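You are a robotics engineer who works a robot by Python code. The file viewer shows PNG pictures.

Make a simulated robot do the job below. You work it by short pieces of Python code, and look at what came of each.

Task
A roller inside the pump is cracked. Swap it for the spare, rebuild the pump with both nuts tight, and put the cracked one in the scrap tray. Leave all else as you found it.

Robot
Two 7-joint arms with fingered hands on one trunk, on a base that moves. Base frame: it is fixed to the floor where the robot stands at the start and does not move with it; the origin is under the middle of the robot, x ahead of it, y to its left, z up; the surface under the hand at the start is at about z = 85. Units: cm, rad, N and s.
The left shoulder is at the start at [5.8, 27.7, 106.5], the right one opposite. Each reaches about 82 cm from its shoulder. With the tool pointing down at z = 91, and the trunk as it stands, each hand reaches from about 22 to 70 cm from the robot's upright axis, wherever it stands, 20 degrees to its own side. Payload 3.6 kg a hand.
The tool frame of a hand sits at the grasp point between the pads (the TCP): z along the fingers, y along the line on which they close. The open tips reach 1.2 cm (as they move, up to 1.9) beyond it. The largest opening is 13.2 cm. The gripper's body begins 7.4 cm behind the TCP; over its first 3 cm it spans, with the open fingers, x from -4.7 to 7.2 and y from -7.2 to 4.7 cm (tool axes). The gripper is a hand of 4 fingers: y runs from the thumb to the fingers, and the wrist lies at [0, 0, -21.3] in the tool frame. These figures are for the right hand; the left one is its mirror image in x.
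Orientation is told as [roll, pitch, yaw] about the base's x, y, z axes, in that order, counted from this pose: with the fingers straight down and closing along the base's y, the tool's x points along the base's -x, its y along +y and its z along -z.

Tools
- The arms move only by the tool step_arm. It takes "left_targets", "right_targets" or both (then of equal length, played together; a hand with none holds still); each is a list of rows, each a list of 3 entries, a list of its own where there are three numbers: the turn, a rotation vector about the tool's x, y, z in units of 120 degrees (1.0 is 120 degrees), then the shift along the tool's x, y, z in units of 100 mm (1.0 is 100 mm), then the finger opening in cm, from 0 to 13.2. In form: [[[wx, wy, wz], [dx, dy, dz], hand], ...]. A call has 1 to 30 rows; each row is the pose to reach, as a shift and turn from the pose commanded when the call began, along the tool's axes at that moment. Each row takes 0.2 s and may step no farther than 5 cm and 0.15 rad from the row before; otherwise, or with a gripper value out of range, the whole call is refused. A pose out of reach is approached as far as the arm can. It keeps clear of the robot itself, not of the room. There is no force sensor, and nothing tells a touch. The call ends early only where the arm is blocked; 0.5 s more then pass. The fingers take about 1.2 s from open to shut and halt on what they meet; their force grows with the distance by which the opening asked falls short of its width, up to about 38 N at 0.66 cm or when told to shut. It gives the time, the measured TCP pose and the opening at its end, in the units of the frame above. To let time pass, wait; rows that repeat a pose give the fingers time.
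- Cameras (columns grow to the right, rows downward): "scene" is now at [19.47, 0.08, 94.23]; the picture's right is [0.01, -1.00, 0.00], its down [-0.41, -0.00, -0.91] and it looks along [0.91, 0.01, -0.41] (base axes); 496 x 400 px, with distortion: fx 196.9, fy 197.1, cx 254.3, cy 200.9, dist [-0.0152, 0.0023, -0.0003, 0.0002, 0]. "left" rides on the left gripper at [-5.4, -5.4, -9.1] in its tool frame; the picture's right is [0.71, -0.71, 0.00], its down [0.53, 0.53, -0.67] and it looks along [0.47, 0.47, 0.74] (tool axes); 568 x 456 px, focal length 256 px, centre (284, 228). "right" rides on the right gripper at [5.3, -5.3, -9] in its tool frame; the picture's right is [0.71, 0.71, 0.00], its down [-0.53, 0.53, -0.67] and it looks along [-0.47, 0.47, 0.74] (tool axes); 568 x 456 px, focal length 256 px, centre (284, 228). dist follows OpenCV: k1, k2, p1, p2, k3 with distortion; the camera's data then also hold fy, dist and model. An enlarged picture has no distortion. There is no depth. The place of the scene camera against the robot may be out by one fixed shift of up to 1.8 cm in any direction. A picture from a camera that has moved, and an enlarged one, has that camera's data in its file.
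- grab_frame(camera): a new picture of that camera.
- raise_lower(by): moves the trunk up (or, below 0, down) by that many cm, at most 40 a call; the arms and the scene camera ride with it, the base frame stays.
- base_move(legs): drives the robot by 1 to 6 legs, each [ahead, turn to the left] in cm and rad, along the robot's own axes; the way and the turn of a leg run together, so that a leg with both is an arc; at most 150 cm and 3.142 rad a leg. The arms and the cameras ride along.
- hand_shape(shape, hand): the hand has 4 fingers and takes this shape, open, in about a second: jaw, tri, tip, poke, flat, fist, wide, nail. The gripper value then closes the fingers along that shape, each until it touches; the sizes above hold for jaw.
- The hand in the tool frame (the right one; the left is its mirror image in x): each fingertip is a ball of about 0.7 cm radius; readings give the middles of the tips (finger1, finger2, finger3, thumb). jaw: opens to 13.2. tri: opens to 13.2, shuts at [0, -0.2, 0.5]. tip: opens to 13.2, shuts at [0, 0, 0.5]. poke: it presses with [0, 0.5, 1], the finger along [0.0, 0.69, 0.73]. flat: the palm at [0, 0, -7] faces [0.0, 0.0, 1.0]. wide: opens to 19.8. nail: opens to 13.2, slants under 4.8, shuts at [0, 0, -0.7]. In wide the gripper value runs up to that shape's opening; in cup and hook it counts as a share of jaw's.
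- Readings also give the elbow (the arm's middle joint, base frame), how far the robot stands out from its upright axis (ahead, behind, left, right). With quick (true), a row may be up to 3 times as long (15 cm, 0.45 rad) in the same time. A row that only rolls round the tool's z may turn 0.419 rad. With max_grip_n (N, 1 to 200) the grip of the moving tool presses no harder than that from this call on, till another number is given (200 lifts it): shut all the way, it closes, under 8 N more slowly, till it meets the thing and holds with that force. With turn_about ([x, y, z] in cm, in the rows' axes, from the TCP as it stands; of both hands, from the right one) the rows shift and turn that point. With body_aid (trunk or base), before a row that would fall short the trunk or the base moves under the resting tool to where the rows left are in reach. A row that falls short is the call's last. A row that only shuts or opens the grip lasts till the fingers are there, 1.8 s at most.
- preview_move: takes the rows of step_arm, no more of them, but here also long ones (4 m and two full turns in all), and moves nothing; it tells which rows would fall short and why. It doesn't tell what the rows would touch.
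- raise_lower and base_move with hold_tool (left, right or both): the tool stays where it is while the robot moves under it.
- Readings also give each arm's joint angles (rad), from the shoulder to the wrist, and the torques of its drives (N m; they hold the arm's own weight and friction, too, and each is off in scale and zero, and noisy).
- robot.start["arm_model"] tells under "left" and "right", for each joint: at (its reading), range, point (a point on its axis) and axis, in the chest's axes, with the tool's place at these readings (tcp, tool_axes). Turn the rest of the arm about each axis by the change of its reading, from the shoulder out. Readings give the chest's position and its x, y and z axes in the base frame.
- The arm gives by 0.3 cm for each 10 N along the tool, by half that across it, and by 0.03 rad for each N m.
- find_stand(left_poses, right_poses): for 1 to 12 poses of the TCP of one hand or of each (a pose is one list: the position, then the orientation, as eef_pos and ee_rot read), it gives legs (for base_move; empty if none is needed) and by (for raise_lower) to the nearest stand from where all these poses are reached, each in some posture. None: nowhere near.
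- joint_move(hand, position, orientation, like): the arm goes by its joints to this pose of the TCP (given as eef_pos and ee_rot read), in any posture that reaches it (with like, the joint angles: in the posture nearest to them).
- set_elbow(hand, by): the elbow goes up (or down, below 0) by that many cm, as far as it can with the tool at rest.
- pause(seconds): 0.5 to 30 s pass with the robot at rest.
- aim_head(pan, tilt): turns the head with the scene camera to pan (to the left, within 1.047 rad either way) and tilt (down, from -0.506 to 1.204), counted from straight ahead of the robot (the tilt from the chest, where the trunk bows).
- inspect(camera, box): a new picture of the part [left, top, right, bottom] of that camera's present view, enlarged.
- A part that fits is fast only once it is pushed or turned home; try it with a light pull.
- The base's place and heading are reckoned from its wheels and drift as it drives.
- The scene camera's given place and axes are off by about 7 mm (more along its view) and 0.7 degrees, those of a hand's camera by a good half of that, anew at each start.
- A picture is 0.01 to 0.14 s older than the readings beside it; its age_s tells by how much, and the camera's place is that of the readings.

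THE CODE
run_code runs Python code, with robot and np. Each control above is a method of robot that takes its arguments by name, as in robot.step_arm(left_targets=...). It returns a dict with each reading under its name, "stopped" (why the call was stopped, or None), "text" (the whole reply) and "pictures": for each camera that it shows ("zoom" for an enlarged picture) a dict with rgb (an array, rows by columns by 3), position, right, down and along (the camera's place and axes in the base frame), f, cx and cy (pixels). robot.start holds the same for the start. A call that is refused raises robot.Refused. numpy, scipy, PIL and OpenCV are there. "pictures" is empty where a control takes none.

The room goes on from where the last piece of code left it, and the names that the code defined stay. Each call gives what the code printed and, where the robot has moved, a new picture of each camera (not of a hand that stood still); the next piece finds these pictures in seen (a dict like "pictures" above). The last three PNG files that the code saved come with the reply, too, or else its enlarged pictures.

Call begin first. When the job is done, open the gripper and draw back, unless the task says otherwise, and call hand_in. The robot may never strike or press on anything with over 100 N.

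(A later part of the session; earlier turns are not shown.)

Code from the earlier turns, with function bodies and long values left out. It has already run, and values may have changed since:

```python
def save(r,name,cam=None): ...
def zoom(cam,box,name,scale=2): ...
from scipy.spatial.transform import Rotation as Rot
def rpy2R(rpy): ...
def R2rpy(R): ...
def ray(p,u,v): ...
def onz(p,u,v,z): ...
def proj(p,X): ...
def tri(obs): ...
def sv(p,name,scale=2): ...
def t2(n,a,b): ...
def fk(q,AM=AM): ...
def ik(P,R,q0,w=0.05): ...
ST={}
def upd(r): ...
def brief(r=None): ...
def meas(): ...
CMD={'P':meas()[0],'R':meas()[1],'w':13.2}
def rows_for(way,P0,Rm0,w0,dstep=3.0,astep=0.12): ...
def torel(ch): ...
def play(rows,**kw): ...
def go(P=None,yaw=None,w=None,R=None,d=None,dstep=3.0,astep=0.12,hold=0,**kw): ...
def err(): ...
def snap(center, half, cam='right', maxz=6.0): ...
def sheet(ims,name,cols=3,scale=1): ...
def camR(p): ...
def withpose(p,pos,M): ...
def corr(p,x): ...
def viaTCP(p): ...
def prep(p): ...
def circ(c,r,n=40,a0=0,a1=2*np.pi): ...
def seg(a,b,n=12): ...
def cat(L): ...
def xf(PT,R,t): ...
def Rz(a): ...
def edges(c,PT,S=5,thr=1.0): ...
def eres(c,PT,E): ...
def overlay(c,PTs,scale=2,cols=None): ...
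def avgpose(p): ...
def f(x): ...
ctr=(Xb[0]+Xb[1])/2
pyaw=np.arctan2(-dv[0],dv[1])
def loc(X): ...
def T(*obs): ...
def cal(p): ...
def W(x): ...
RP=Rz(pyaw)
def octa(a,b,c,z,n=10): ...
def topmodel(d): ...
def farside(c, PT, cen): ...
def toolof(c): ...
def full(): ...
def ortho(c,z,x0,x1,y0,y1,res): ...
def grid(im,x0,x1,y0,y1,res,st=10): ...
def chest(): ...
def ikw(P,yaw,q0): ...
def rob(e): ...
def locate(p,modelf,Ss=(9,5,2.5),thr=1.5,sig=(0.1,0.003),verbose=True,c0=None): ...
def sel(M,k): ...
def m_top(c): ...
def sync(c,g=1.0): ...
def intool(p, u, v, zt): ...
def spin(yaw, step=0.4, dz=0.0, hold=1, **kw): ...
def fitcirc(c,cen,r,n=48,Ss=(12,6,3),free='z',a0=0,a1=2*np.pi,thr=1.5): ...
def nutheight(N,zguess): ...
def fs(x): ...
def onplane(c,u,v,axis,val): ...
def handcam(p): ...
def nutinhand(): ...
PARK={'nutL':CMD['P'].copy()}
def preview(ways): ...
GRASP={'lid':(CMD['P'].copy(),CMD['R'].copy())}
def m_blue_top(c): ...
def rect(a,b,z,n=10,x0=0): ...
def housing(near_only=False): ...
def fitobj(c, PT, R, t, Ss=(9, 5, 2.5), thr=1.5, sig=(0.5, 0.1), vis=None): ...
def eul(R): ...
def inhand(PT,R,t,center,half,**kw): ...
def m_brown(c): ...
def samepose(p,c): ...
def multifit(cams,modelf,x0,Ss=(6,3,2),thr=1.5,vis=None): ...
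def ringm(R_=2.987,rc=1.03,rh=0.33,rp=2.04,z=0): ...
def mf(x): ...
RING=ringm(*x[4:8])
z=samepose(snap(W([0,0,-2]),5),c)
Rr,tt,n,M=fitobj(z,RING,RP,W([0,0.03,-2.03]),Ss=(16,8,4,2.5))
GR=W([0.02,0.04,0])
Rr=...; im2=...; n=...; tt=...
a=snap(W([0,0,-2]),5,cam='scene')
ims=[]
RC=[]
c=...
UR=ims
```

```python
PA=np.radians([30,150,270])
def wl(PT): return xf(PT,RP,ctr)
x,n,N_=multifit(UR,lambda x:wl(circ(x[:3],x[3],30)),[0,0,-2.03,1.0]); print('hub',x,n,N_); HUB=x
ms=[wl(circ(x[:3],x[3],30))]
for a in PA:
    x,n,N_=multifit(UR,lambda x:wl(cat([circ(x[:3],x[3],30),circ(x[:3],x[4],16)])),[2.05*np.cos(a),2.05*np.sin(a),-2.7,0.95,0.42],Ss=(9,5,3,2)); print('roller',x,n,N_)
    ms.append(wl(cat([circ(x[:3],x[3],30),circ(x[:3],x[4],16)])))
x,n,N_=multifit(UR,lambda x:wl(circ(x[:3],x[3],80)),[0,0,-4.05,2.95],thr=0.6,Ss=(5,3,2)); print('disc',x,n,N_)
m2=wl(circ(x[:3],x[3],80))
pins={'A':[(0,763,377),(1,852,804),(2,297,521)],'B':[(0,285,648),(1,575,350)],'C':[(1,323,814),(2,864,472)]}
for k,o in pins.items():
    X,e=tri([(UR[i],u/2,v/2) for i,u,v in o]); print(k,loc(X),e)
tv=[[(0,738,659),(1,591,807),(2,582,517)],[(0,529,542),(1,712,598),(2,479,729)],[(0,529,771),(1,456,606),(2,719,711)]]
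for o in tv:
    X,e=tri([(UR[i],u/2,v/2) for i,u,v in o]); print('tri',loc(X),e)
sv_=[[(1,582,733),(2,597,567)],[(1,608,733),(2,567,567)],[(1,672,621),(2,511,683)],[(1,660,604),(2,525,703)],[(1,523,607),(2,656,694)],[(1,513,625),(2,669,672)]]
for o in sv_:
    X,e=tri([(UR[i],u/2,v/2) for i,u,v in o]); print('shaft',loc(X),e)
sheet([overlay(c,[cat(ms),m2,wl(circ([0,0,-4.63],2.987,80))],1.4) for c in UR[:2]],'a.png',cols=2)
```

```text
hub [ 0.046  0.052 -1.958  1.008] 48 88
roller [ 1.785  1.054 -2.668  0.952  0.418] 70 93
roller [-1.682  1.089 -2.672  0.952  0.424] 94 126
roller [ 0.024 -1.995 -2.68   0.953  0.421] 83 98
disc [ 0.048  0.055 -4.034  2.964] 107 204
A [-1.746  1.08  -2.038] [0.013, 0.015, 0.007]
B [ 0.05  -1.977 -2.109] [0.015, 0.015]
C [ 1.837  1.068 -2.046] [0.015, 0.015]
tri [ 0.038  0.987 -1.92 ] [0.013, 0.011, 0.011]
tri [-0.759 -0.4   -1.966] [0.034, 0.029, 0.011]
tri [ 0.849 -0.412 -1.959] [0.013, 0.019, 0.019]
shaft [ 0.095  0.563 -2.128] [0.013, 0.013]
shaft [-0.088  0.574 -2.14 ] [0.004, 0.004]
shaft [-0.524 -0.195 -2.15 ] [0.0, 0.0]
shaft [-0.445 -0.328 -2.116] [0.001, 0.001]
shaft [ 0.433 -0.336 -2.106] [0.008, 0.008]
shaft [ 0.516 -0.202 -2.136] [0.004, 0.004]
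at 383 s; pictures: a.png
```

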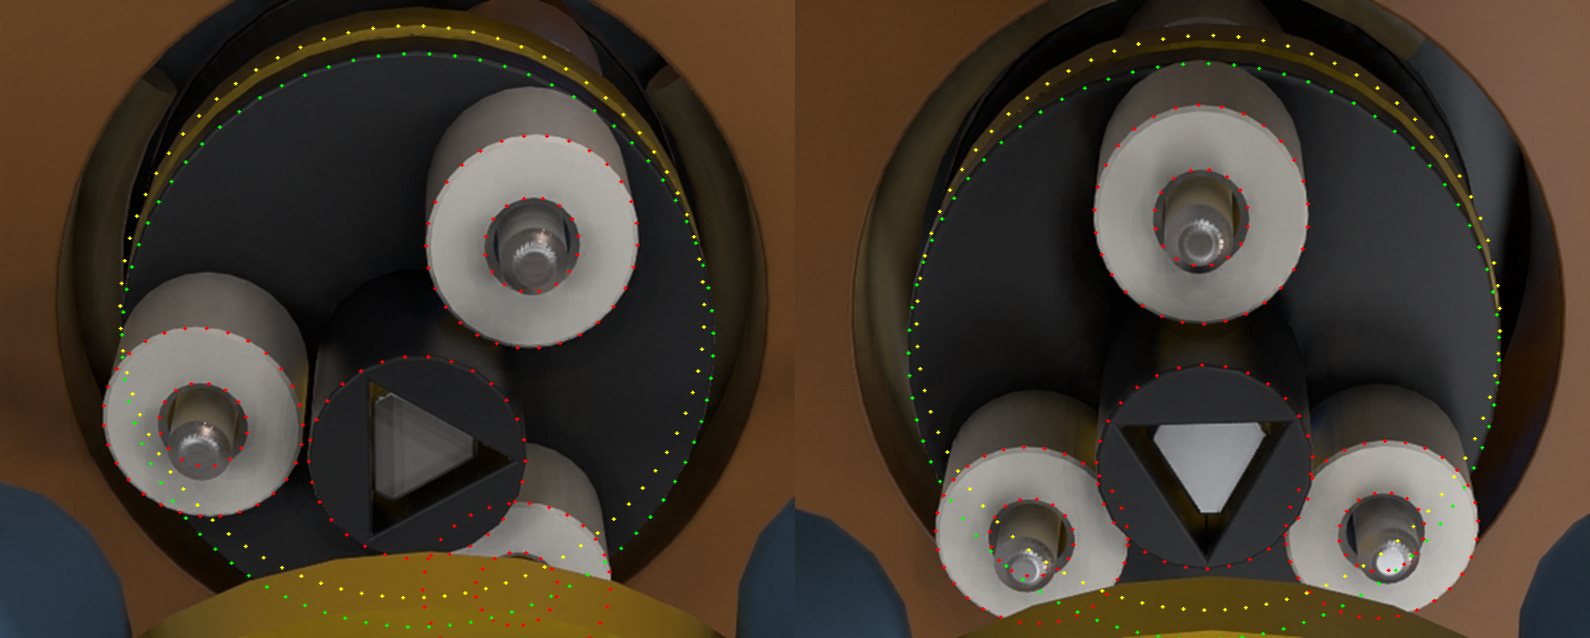

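```python
HELD={}
def hold_set(PT,Rr,tt,vis=None):
    HELD.update(PT=PT,R=CMD['R'].T@Rr,t=CMD['R'].T@(tt-CMD['P']),vis=vis)
def hold_meas(half=5,Ss=(12,6,3,2),show=True):
    R_=CMD['R']@HELD['R'];t_=CMD['P']+CMD['R']@HELD['t']
    Rr,tt,n,im=inhand(HELD['PT'],R_,t_,t_,half,Ss=Ss,vis=HELD['vis'])
    dt=tt-t_; dr=Rot.from_matrix(Rr@R_.T).as_rotvec()
    hold_set(HELD['PT'],Rr,tt,HELD['vis']); HELD['im']=im;HELD['n']=n
    if show: print('  in hand: moved',dt,dr,'n',n)
    return dt,dr
def objpose(ref,center,half):
    c=locate(snap(center,half),ref,verbose=False)
    return c,c['TR']@HELD['R'],c['TP']+c['TR']@HELD['t']
def place_cmd(Rt,tt_):
    R=Rt@HELD['R'].T; return tt_-R@HELD['t'],R
def align(tloc,yawloc,ref,center,half,tol=0.03,n=5,gain=0.8):
    Rt=RP@Rz(yawloc);T_=W(tloc)
    for k in range(n):
        c,Ro,to=objpose(ref,center,half)
        e=loc(to)-np.array(tloc); er=Rot.from_matrix(RP.T@Ro@Rz(-yawloc)).as_rotvec()
        print('  align',k,'err',e,er,'inl',c['nin'])
        if np.linalg.norm(e[:2])<tol and abs(e[2])<0.1 and np.abs(er).max()<0.006: break
        if k==n-1: break
        sync(c,gain); P,R=place_cmd(Rt,T_); go(P,R=R,dstep=0.3,hold=2)
    return c,e,er
Rr,tt,n,im=inhand(RING,RP,CMD['P']+GRASP['ring'],CMD['P'],5); print(tt-CMD['P'],eul(Rr),n); hold_set(RING,Rr,tt)
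tgt=np.array([0.046,0.055,-1.945+0.6+0.25])
P,R=place_cmd(RP,W(tgt)); go(P+[0,0,1.5],R=R,dstep=1.5); go(P,R=R,dstep=0.5,hold=2)
c,e,er=align(tgt,0.002,m_brown,W([0,0,-4]),10)
hold_meas(); sheet([HELD['im'],overlay(c,c['M'],1),snap(W([0,0,-2]),5,cam='scene')],'a.png')
```

```text
[ 0.017  0.046 -0.183] [ 0.008 -0.01   0.002] 101
  align 0 err [-0.027 -0.021  0.004] [-0.    -0.002 -0.004] inl 48
  align 1 err [0.003 0.04  0.037] [-0.    -0.002 -0.005] inl 46
  align 2 err [ 0.01  -0.003  0.016] [-0.002 -0.002  0.004] inl 50
  in hand: moved [-0.007  0.005  0.017] [-0.005  0.004  0.   ] n 98
at 388 s; pictures: scene, right, a.png
```

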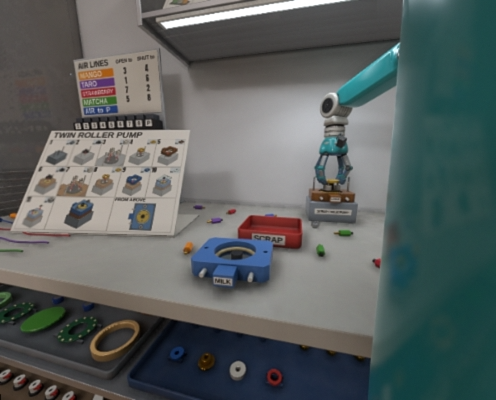

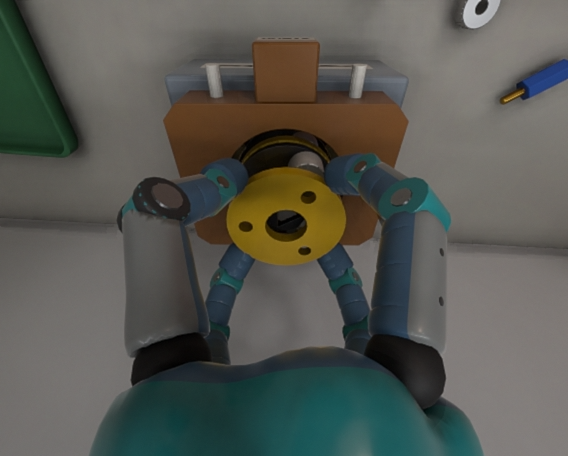

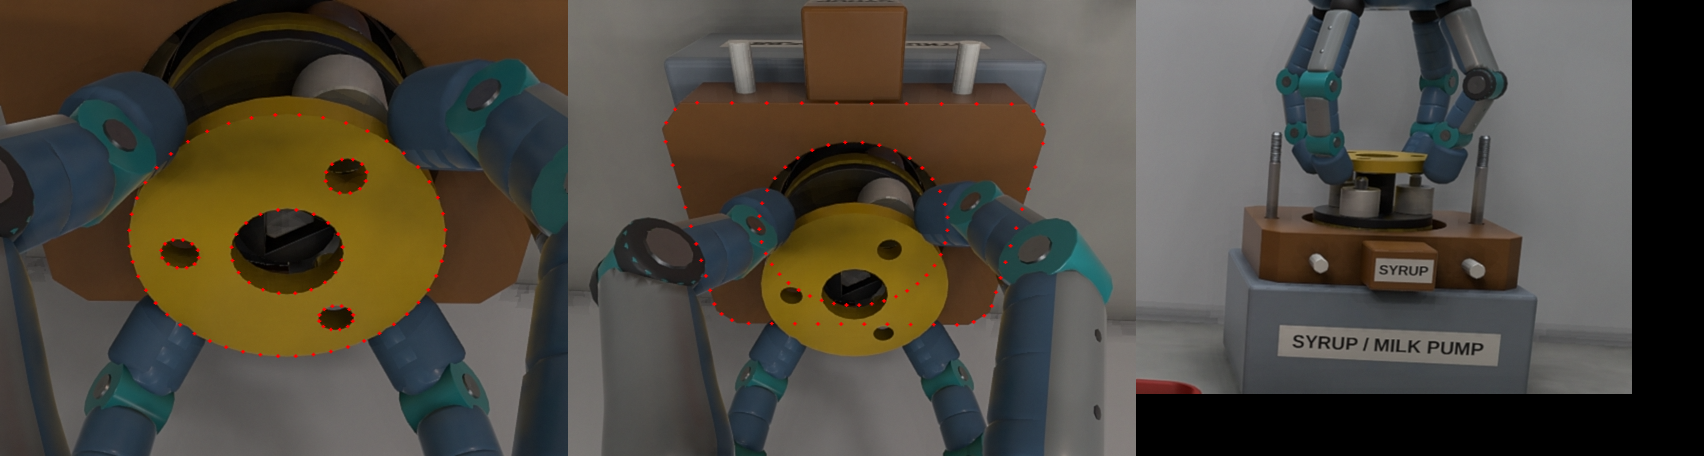

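```python
def descend(steps,ref,center,half,lim=0.12,hhalf=5):
    for dz in steps:
        go(d=[0,0,-dz],dstep=0.12,hold=2)
        dt,dr=hold_meas(hhalf,show=False); c,Ro,to=objpose(ref,center,half)
        print('  at',loc(to),eul(Ro),'slip',dt,dr,'n',HELD['n'],c['nin'],'toolerr',c['TP']-CMD['P'])
        if np.linalg.norm(dt)>lim or np.abs(dr).max()>0.04 or c['TP'][2]-CMD['P'][2]>0.25: print('  contact'); return False
    return True
ok=descend([0.3,0.3,0.3],m_brown,W([0,0,-4]),10)
if ok:
    go(w=7.2,hold=2)
c=locate(snap(W([0,0,-4]),10),m_brown)
z=samepose(snap(W([0,0,-2]),5),c)
Rr,tt,n,M=fitobj(z,RING,RP,W([0.04,0.05,-2.03]),Ss=(16,8,4,2.5)); print(loc(tt),eul(Rr),n)
sheet([overlay(z,M,1),snap(W([0,0,-2]),5,cam='scene')],'a.png',cols=2,scale=1.4)
```

```text
at [ 0.049  0.033 -1.292] [-0.007  0.005  0.007] slip [-0.003 -0.003  0.003] [-0.001  0.002  0.   ] n 100 52 toolerr [ 0.015 -0.023  0.083]
  at [ 0.037  0.082 -1.587] [-0.007  0.007  0.006] slip [ 0.006  0.002 -0.001] [-0.     0.001 -0.   ] n 100 50 toolerr [-0.01   0.021  0.09 ]
  at [ 0.01   0.104 -1.882] [-0.005  0.005  0.006] slip [-0.005 -0.012  0.009] [ 0.003 -0.001  0.   ] n 99 48 toolerr [-0.034  0.051  0.086]
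  locate: inl 47/88 med 0.25 tool [83.279 -8.537 96.494] [-0.012 -0.001 -0.642] d [-0.069  0.055  0.051] corr [-0.014  0.036 -0.069]
[-0.051  0.054 -2.024] [-0.    -0.001  0.005] 97
at 394 s; pictures: scene, right, a.png
```

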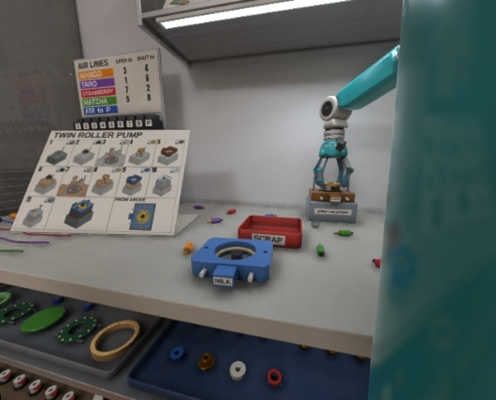

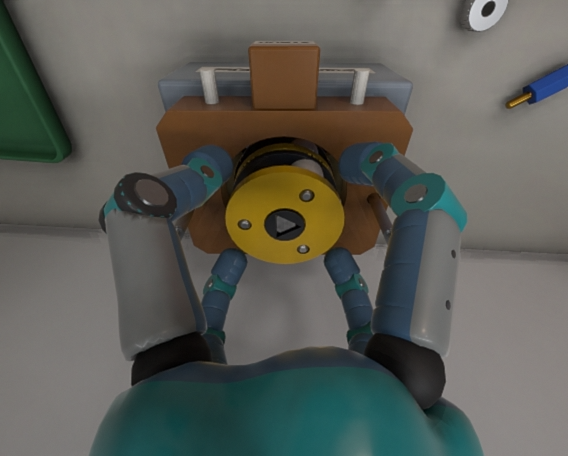

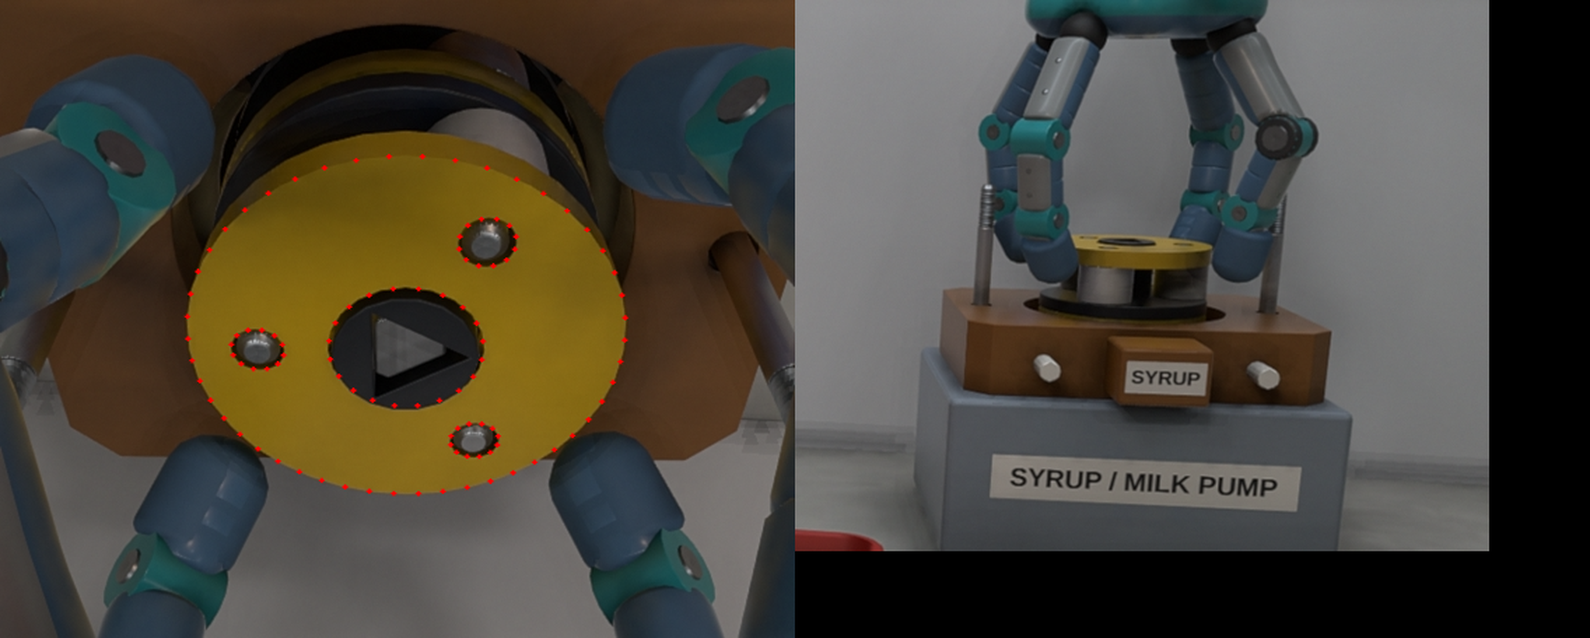

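```python
sync(c,0.7)
go([*GR[:2],101],yaw=-0.646,dstep=1.0)
GB=W([-1.45,0,0])
go([*GB[:2],101],yaw=pyaw,w=13.2,hold=3)
c=locate(snap(W([-1,0,-4]),10),m_brown); sync(c,0.7)
go([*GB[:2],96.5],yaw=pyaw,dstep=0.8,hold=2)
c=locate(snap(W([-1,0,-4]),11),m_brown); sync(c,0.7)
go([*GB[:2],94.6],yaw=pyaw,dstep=0.5,hold=2)
c=locate(snap(W([-1,0,-4]),12),m_brown); sync(c,0.7)
print([loc(c['TP']+c['TR']@t) for t in np.array(ST['right_fingertips'])])
go([*GB[:2],93.25],yaw=pyaw,dstep=0.3,hold=2)
c=locate(snap(W([-1,0,-4]),12),m_brown)
print([loc(c['TP']+c['TR']@t) for t in np.array(ST['right_fingertips'])])
a=snap(W([0,0,-2.5]),9,cam='scene')
sheet([overlay(c,c['M'],1),a],'a.png',cols=2,scale=1.5)
```

```text
locate: inl 68/88 med 0.14 tool [ 82.002  -8.903 101.037] [-0.003 -0.002  0.145] d [ 0.113 -0.092  0.037] corr [ 0.116  0.086 -0.044]
  locate: inl 59/88 med 0.20 tool [81.811 -8.801 96.456] [0.004 0.002 0.136] d [-0.078  0.01  -0.044] corr [ 0.104 -0.07   0.009]
  locate: inl 58/88 med 0.21 tool [81.925 -8.727 94.644] [0.003 0.001 0.136] d [0.036 0.084 0.044] corr [0.034 0.003 0.017]
[array([-8.683,  0.076, -4.146]), array([-1.425,  7.359, -4.042]), array([ 5.917,  0.001, -4.075]), array([-1.37 , -7.181, -4.149])]
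  locate: inl 51/88 med 0.22 tool [81.92  -8.87  93.187] [-0.004 -0.     0.14 ] d [ 0.031 -0.059 -0.063] corr [ 0.082 -0.048 -0.006]
[array([-8.707, -0.101, -5.608]), array([-1.483,  7.215, -5.545]), array([ 5.893, -0.109, -5.526]), array([-1.361, -7.325, -5.56 ])]
at 402 s; pictures: scene, right, a.png
```

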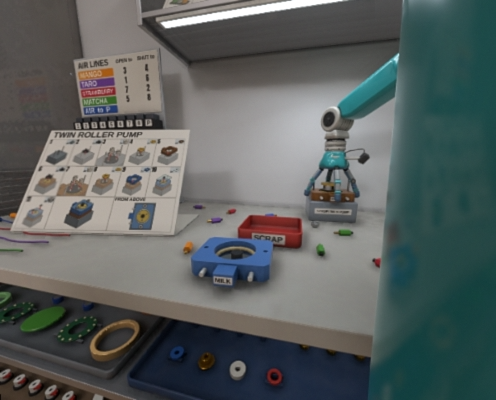

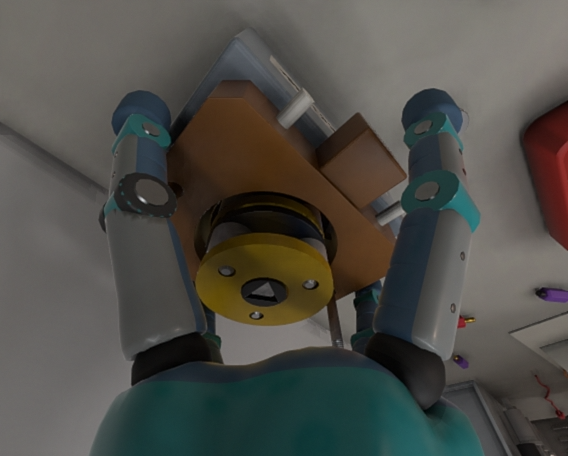

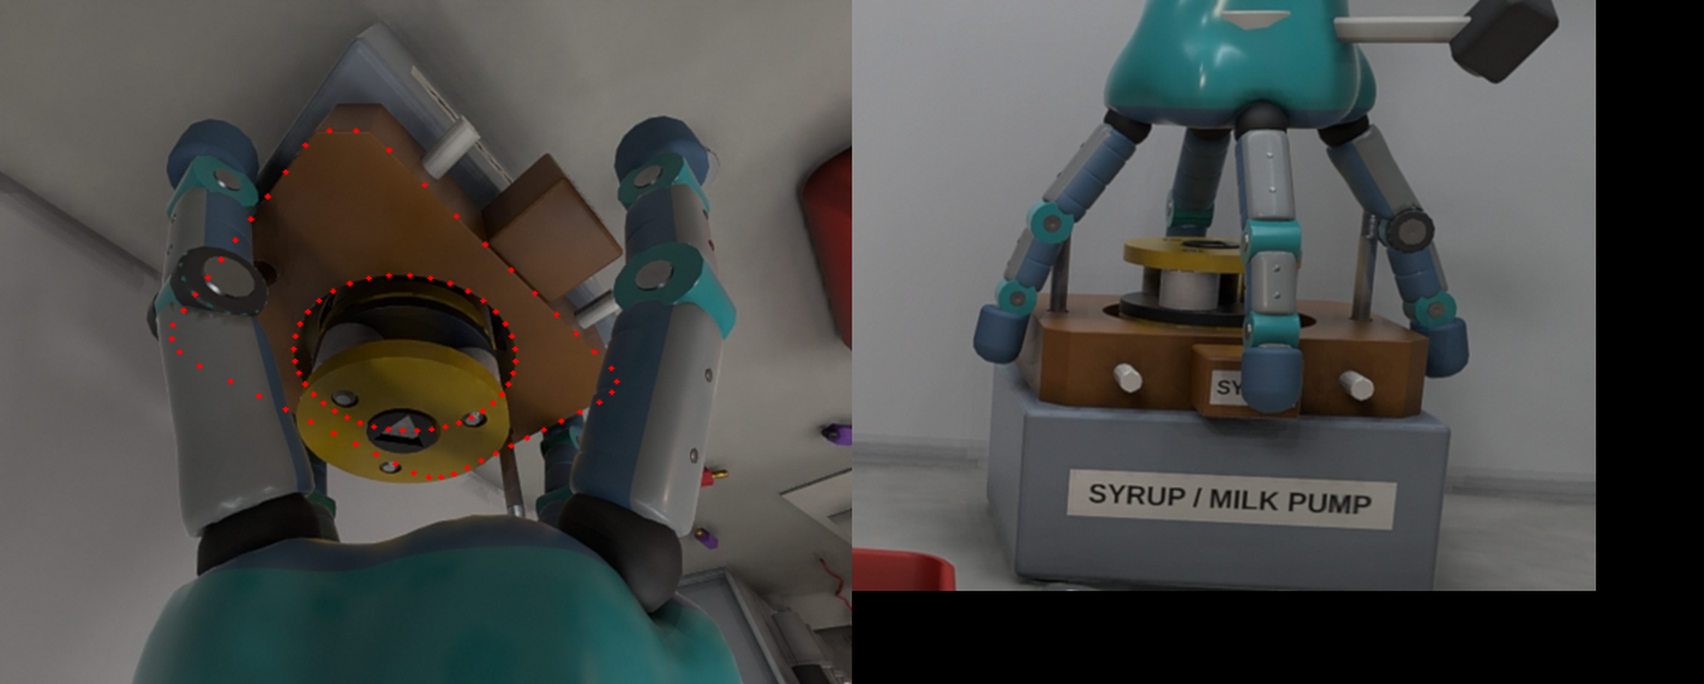

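```python
sync(c,0.5); go([*GB[:2],93.25],yaw=pyaw,hold=2)
HOUS=housing()
Rr,tt,n,im0=inhand(HOUS,RP,W([0,0,-4.54]),W([0,0,-4.5]),11); print(loc(tt),eul(Rr),n); hold_set(HOUS,Rr,tt)
go(w=0.0,max_grip_n=10,hold=1); print(ST['right_width'],ST['right_fingertips'],err())
hold_meas(11); ims=[]
for dz in [0.5,1.0,1.5,1.5,1.5,1.5,1.2]:
    go(d=[0,0,dz],dstep=0.2,hold=1)
    dt,dr=hold_meas(11); print('   ',CMD['P'][2],err()[0],ST['right_width'])
    ims.append(snap(W([0,0,-1.5]),9,cam='scene'))
    if np.linalg.norm(dt)>0.2 or np.abs(dr).max()>0.03: print('slip');break
sheet(ims[-5:]+[HELD['im']],'a.png',cols=3)
```

```text
[ 0.074  0.025 -4.504] [ 0.007 -0.008  0.005] 40
11.98 [[6.14, 0.04, 0.56], [0.04, 6.67, 0.54], [-6.69, -0.06, 0.51], [0.12, -6.58, 0.6]] (array([-0.069, -0.03 ,  0.01 ]), array([-0.003,  0.001,  0.003]))
  in hand: moved [-0.061  0.008  0.001] [-0.003 -0.021 -0.011] n 45
  in hand: moved [-0.019  0.    -0.081] [-0.002  0.025  0.002] n 52
    93.75 [-0.049  0.03  -0.09 ] 11.84
  in hand: moved [ 0.     0.004 -0.004] [-0.001 -0.     0.001] n 57
    94.75 [ 0.021 -0.04  -0.07 ] 11.84
  in hand: moved [ 0.024  0.007 -0.023] [ 0.001  0.003 -0.   ] n 70
    96.25 [-0.089  0.06  -0.04 ] 11.75
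  in hand: moved [-0.006 -0.009  0.011] [-0.001  0.001 -0.   ] n 71
    97.75 [-0.059 -0.03   0.11 ] 11.75
  in hand: moved [ 0.001  0.014 -0.019] [ 0.001 -0.001 -0.   ] n 69
    99.25 [ 0.061 -0.08  -0.01 ] 11.75
  in hand: moved [ 0.012 -0.009  0.012] [0.    0.003 0.   ] n 70
    100.75 [-0.079  0.04   0.08 ] 11.75
  in hand: moved [ 0.001  0.002 -0.005] [ 0.    -0.001 -0.   ] n 69
    101.95 [ 0.091  0.01  -0.06 ] 11.75
at 418 s; pictures: scene, right, a.png
```

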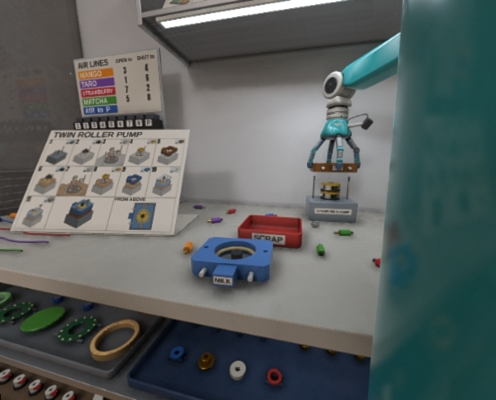

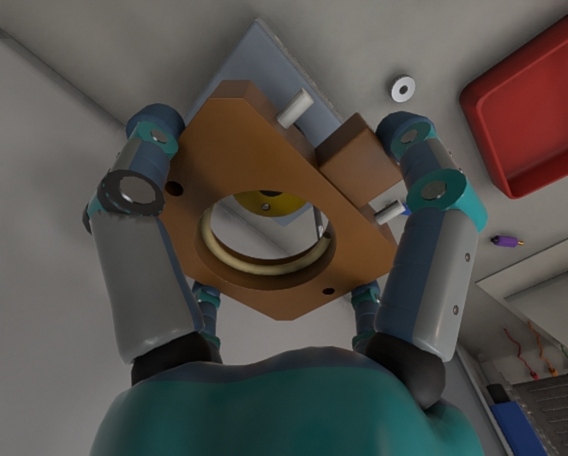

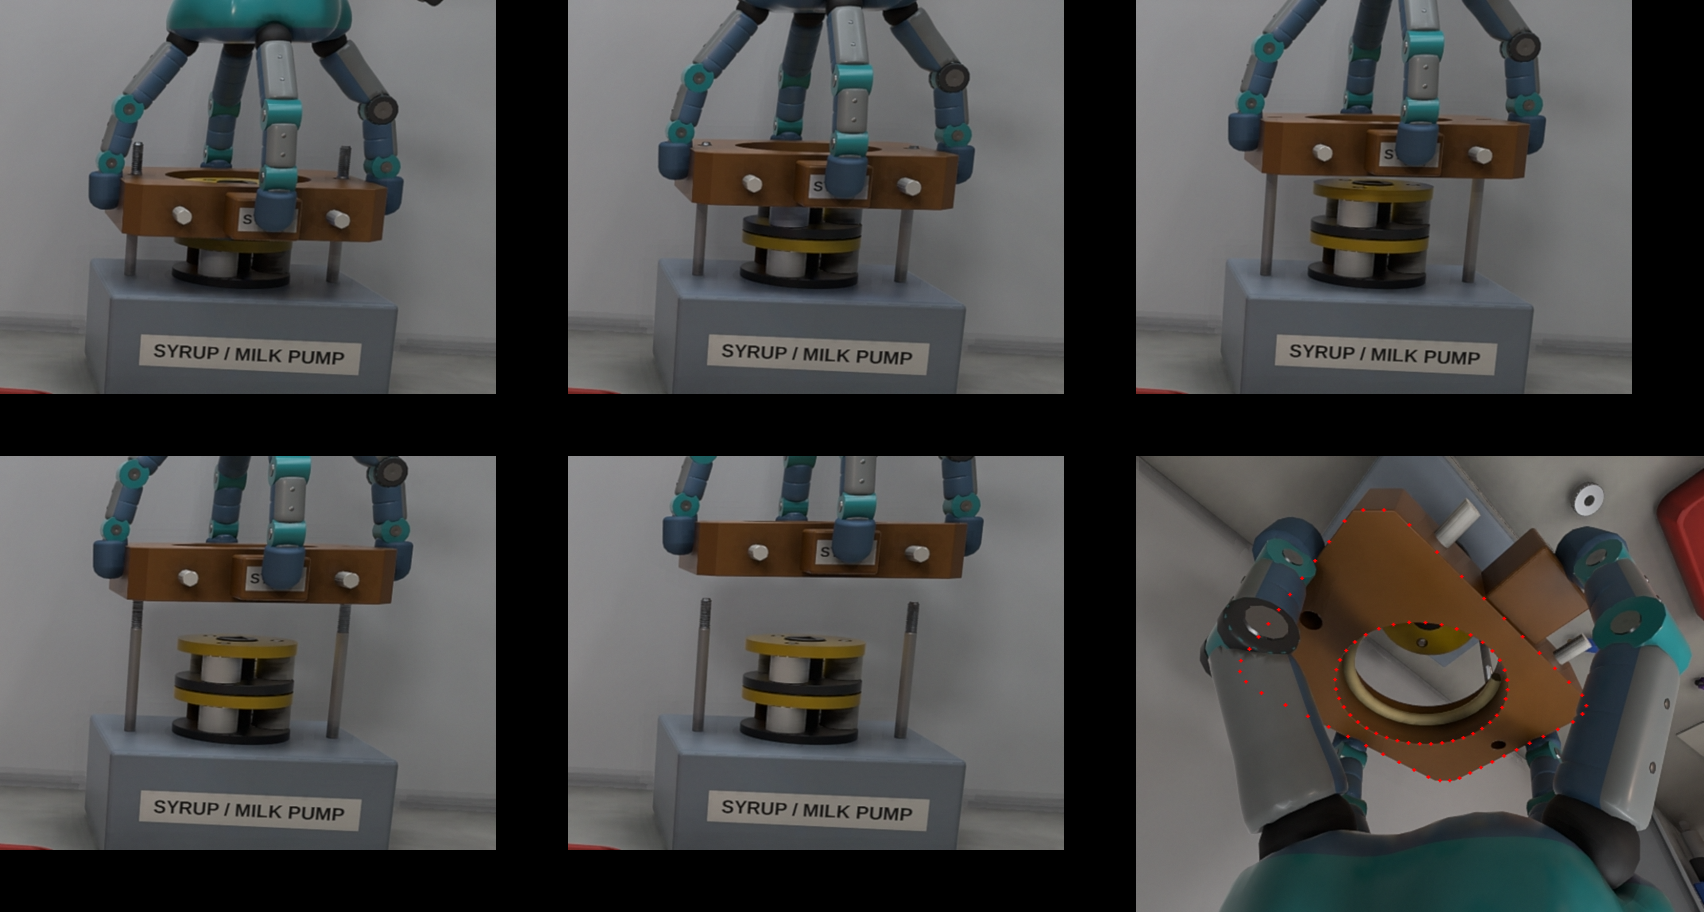

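```python
print(PARK['blue'][1],eul(PARK['blue'][0]),CMD['R']@HELD['t'])
Rb,tb=PARK['blue']
P,R=place_cmd(Rb,tb+[0,0,2.6])
go(d=[0,0,1]); go([70,3,102.5],dstep=2.0); go([P[0],P[1],99],R=R,dstep=2.0); go(P+[0,0,2.5],R=R,dstep=1.5,hold=2); print(err(),ST['right_joint angles'])
hold_meas(11)
p=snap(CMD['P']+[0,0,-3],12); prep(p); c=handcam(p)
Rq,tq,n,M=fitobj(c,cat(octa(4.806,6.209,0.8,0,n=14)),Rb,tb,sig=(0.2,0.005)); print('blue',tq,eul(Rq),n,'cmd',CMD['P'])
a=snap([46.5,9,89],10,cam='scene')
sheet([overlay(c,M,1),a],'a.png',cols=2,scale=1.5)
```

```text
[46.63   8.81  87.927] [-0.003  0.     0.002] [1.458 0.254 0.393]
(array([-0.094,  0.015,  0.058]), array([0.002, 0.004, 0.007])) [1.058, 1.599, -0.976, 2.396, 1.667, -1.456, 0.693]
  in hand: moved [ 0.011  0.004 -0.014] [-0.    -0.002  0.001] n 67
blue [46.453  8.715 87.926] [-0.005  0.     0.004] 30 cmd [45.174  8.545 92.632]
at 426 s; pictures: scene, right, a.png
```

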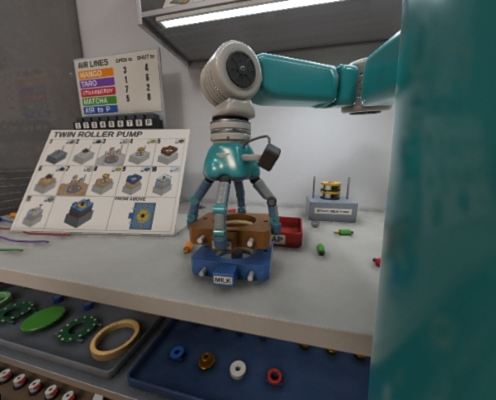

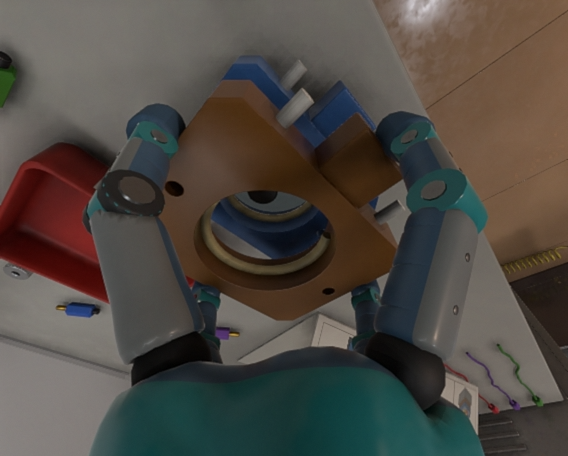

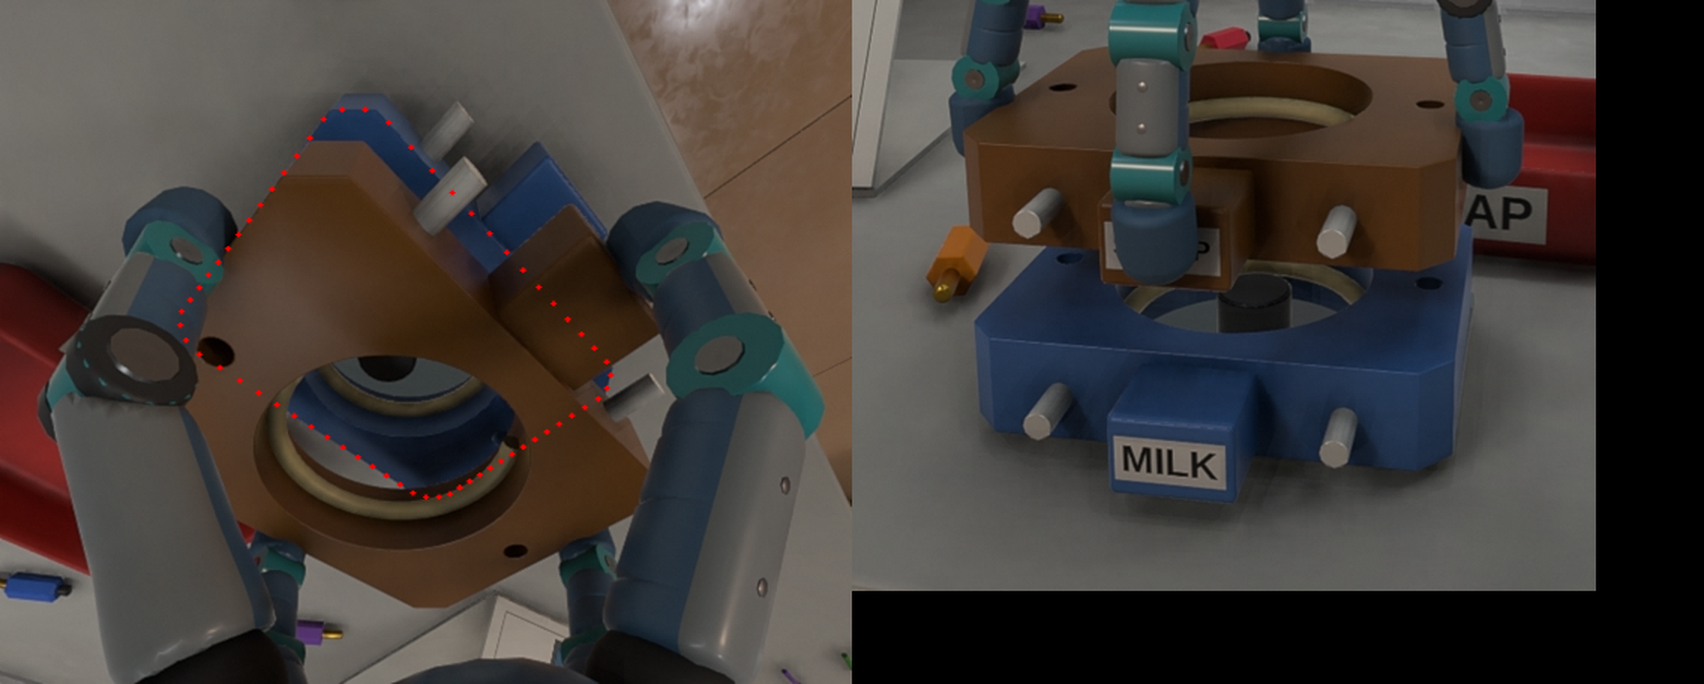

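```python
P,R=place_cmd(Rq,tq+[0,0,2.6])
go(P+[0,0,0.5],R=R,dstep=0.6,hold=1); go(P+[0,0,-0.02],R=R,dstep=0.15,hold=2); print(err()); hold_meas(11)
go(w=13.2,hold=2); hold_meas(11)
PARK['brown']=(CMD['R']@HELD['R'],CMD['P']+CMD['R']@HELD['t']); print(PARK['brown'][1])
go(d=[0,0,3],dstep=0.6); go(d=[0,0,6],dstep=2.5)
go([70,3,102.5],yaw=-0.3)
BV=[];BZ=[]
for P,yaw in [([78.5,-9.2,101],-0.646),([83.3,-8.6,101],-0.646),([82,-13,101],0.7),([81,-4,101],-2.0),([81,-11,101],0.1),([80,-6,101],-1.4)]:
    go(P,yaw=yaw,hold=2)
    BV.append(snap(W([-0.5,0,-5]),10)); BZ.append(snap(W([0,0,-5.2]),4))
sheet(BV,'a.png',cols=3); sheet(BZ,'b.png',cols=3)
sv(snap(W([0,0,-4.5]),4,cam='scene'),'c.png',2)
```

```text
(array([-0.175, -0.225,  0.052]), array([0.005, 0.   , 0.008]))
  in hand: moved [-0.003 -0.002  0.014] [ 0.003 -0.    -0.   ] n 66
  in hand: moved [-0.006 -0.005 -0.017] [ 0.003  0.001 -0.   ] n 68
[46.445  8.708 90.503]
at 454 s; pictures: scene, right, a.png, b.png, c.png
```

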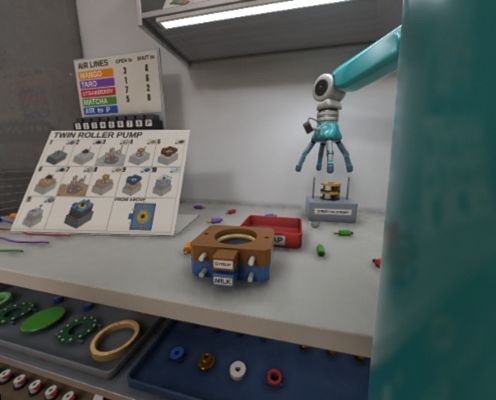

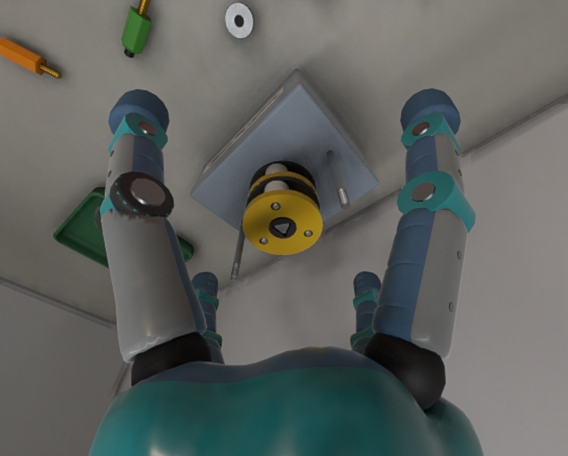

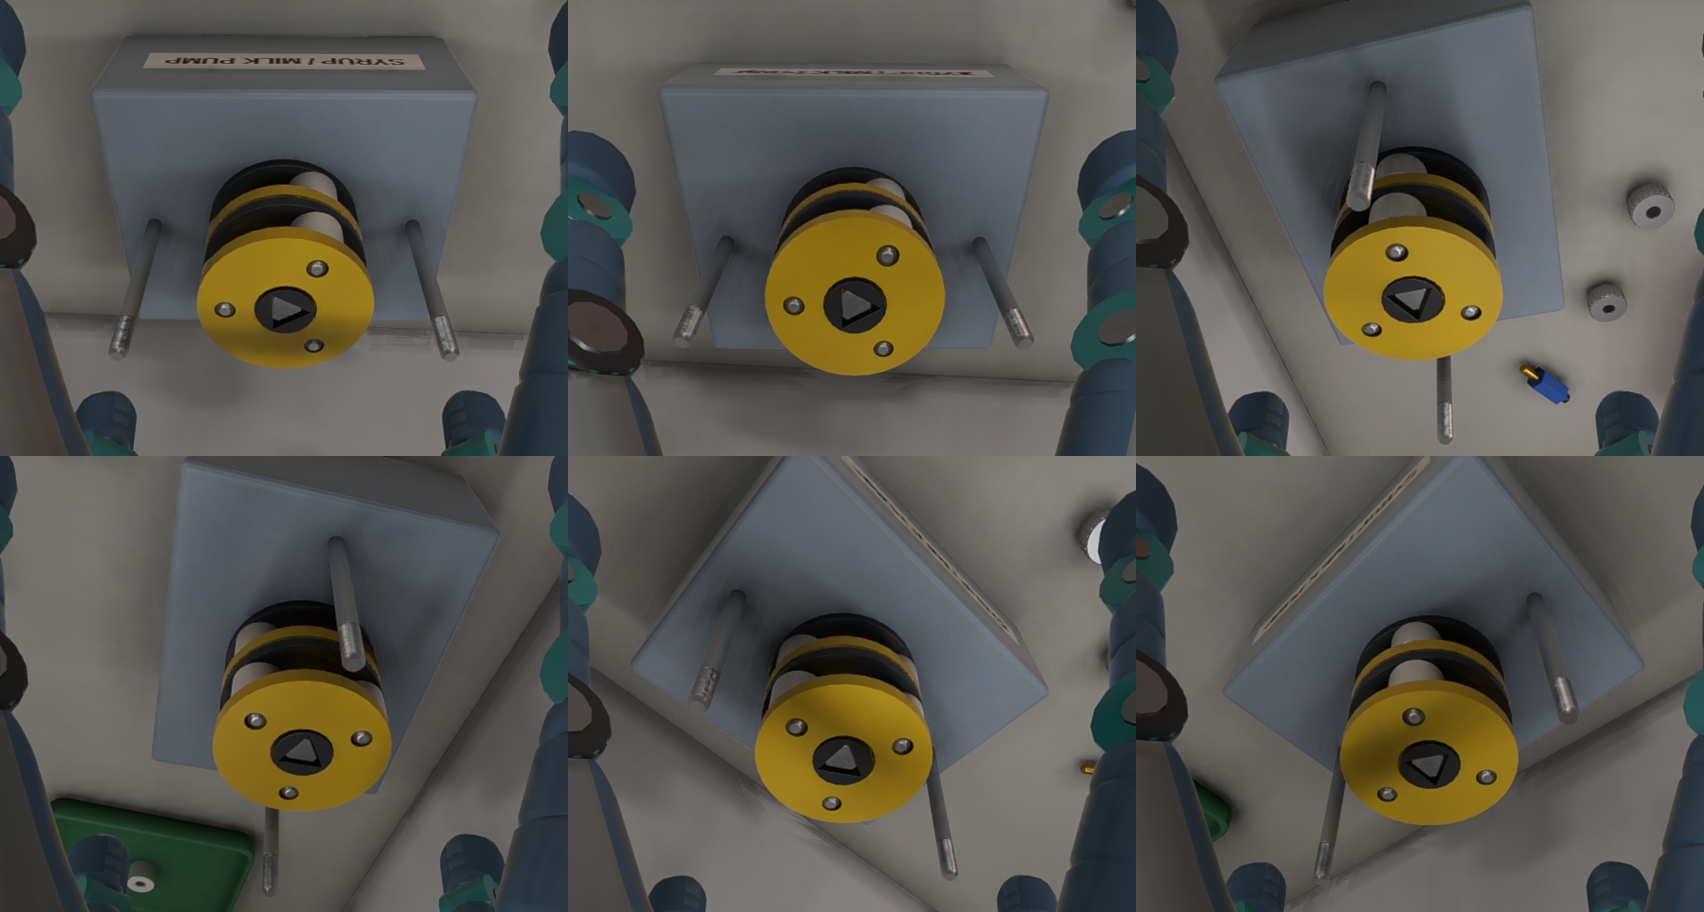

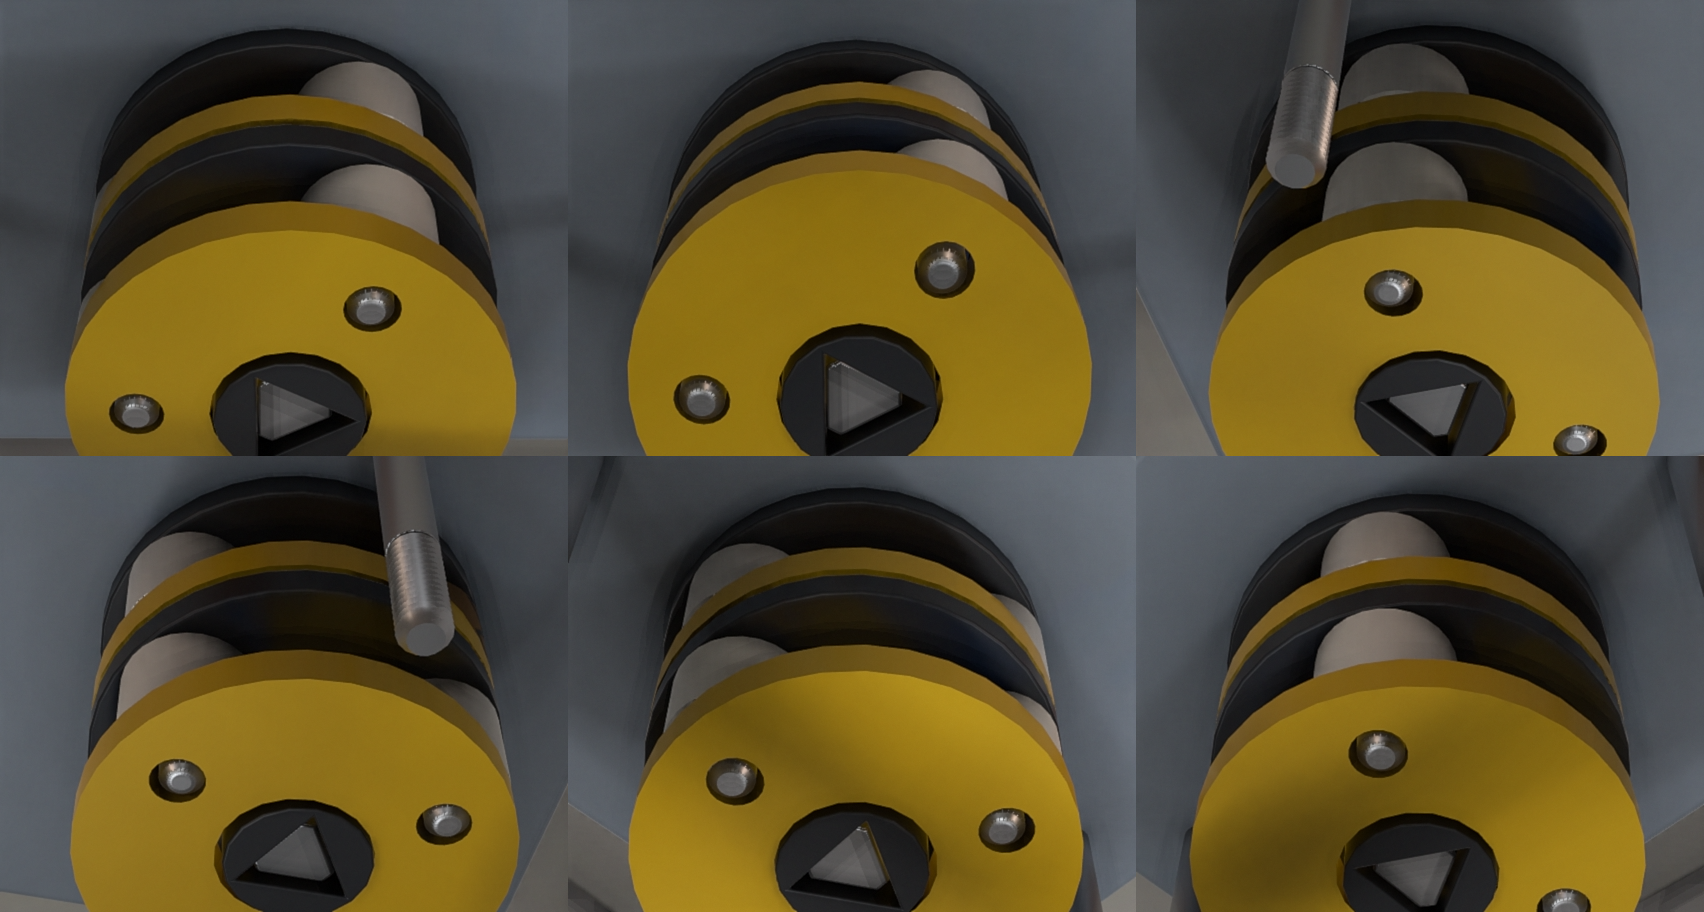

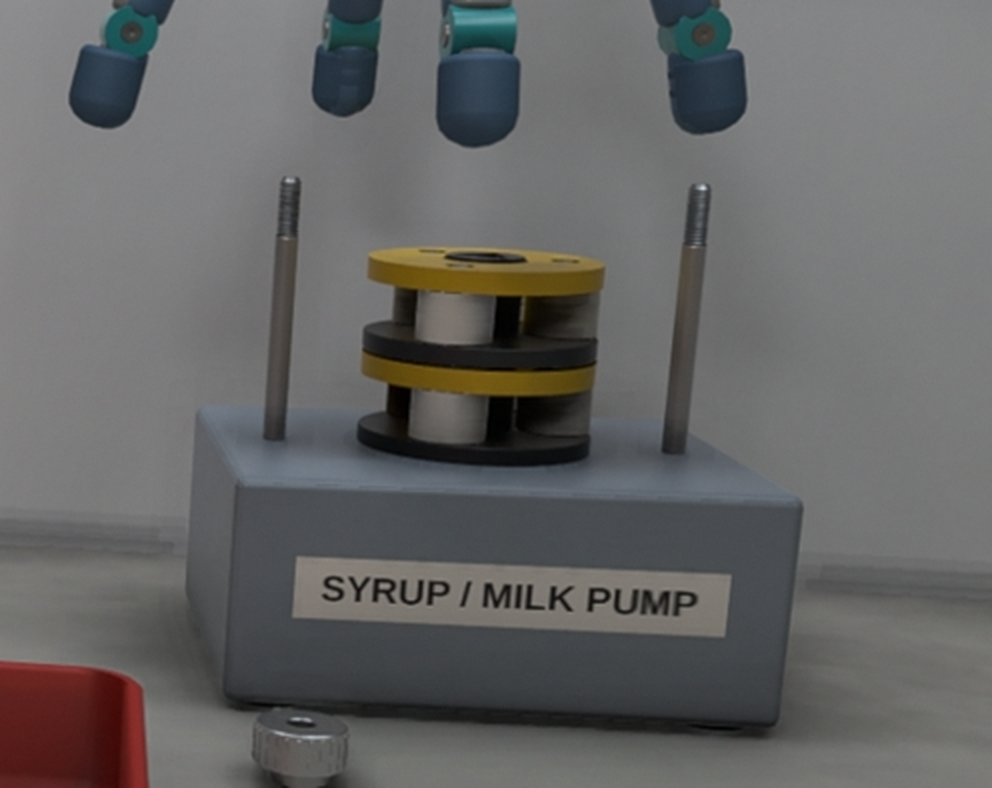

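```python
def cylsil(o,a,b,r,n,side):
    # silhouette points of a cylinder a-b seen from o; side: vector that picks the side
    P,T=seg(a,b,n); v=P-o; v-=(v*T).sum(1)[:,None]*T; D=np.linalg.norm(v,axis=1)[:,None]; v/=D
    nn=np.cross(T,v); nn*=np.sign(nn@np.array(side,float))[:,None]
    return P+r*(nn*np.sqrt(1-(r/D)**2)-v*r/D),T
def basemodel(c,d,o=None):
    a,b,rho,rs,x0,y0,ang,lz0,lz1,lb,la,ne=d; zt=-7.14
    o=loc(c['position']) if o is None else o
    L=[]
    C=[(-1,-1),(-1,1),(1,1),(1,-1)]
    for i in range(4):
        p0=np.array(C[i]);p1=np.array(C[(i+1)%4]);nrm=np.array([*(p0+p1)/2,0])
        A=np.array([*(p0*[a-rho,b-rho]),zt-rho]);B_=np.array([*(p1*[a-rho,b-rho]),zt-rho])
        A,B_=A+(B_-A)*0.03,B_-(B_-A)*0.03
        if (o-A)@nrm<-0.5: L.append(cylsil(o,A,B_,rho,20,nrm+[0,0,0.01]))
    if o[0]<-8: L+=[seg((-la,-lb+.2,lz0),(-la,lb-.2,lz0),14),seg((-la,-lb+.2,lz1),(-la,lb-.2,lz1),14)]
    M=xf(cat(L),Rz(ang),np.array([x0,y0,0])); L=[M]
    for s_ in (-1,1):
        S_=np.array([0,s_*5.227,0]); sd=np.cross(S_-o,[0,0,1])
        for k in (-1,1): L.append(cylsil(o,S_+[0,0,-6.6],S_+[0,0,-0.4],rs,12,k*sd))
    return wl(cat(L))
BC=[locate(p,lambda c:wl(xf(RING,np.eye(3),np.array([-0.03,0.03,-2.03]))),Ss=(8,4,2.5),sig=(0.07,0.002)) for p in BV]
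for u,v in [(144,69),(150,53),(419,54),(425,70)]: print(onplane(BC[0],u,v,0,-5.42))
db0=np.array([5.42,6.8,0.2,0.29,0,0,0,-9.0,-10.6,5.45,5.42,0])
sheet([overlay(c,basemodel(c,db0),1) for c in BC],'a.png',cols=3)
```

```text
locate: inl 99/104 med 0.19 tool [ 78.424  -9.259 100.984] [-0.001  0.005 -0.64 ] d [-1.576 -3.259 -0.016] corr [ 0.021 -0.027 -0.042]
  locate: inl 98/104 med 0.16 tool [ 83.242  -8.549 100.915] [-0.002  0.006 -0.64 ] d [ 3.242 -2.549 -0.085] corr [-0.015 -0.053  0.001]
  locate: inl 95/104 med 0.16 tool [ 82.059 -13.05  101.045] [0.003 0.003 0.706] d [ 2.059 -7.05   0.045] corr [-0.036  0.008 -0.077]
  locate: inl 96/104 med 0.18 tool [ 80.956  -4.054 101.021] [-0.002 -0.009 -2.   ] d [0.956 1.946 0.021] corr [-0.042  0.076 -0.029]
  locate: inl 97/104 med 0.18 tool [ 81.071 -11.006 101.055] [-0.002  0.     0.104] d [ 1.071 -5.006  0.055] corr [ 0.008  0.006 -0.068]
  locate: inl 95/104 med 0.16 tool [ 79.99   -6.052 101.   ] [-0.003 -0.    -1.397] d [-0.01  -0.052 -0.   ] corr [ 0.045 -0.055 -0.051]
[-5.42  -5.242 -9.426]
[ -5.42   -5.311 -11.14 ]
[ -5.42    5.342 -11.11 ]
[-5.42   5.261 -9.398]
at 454 s; pictures: a.png
```

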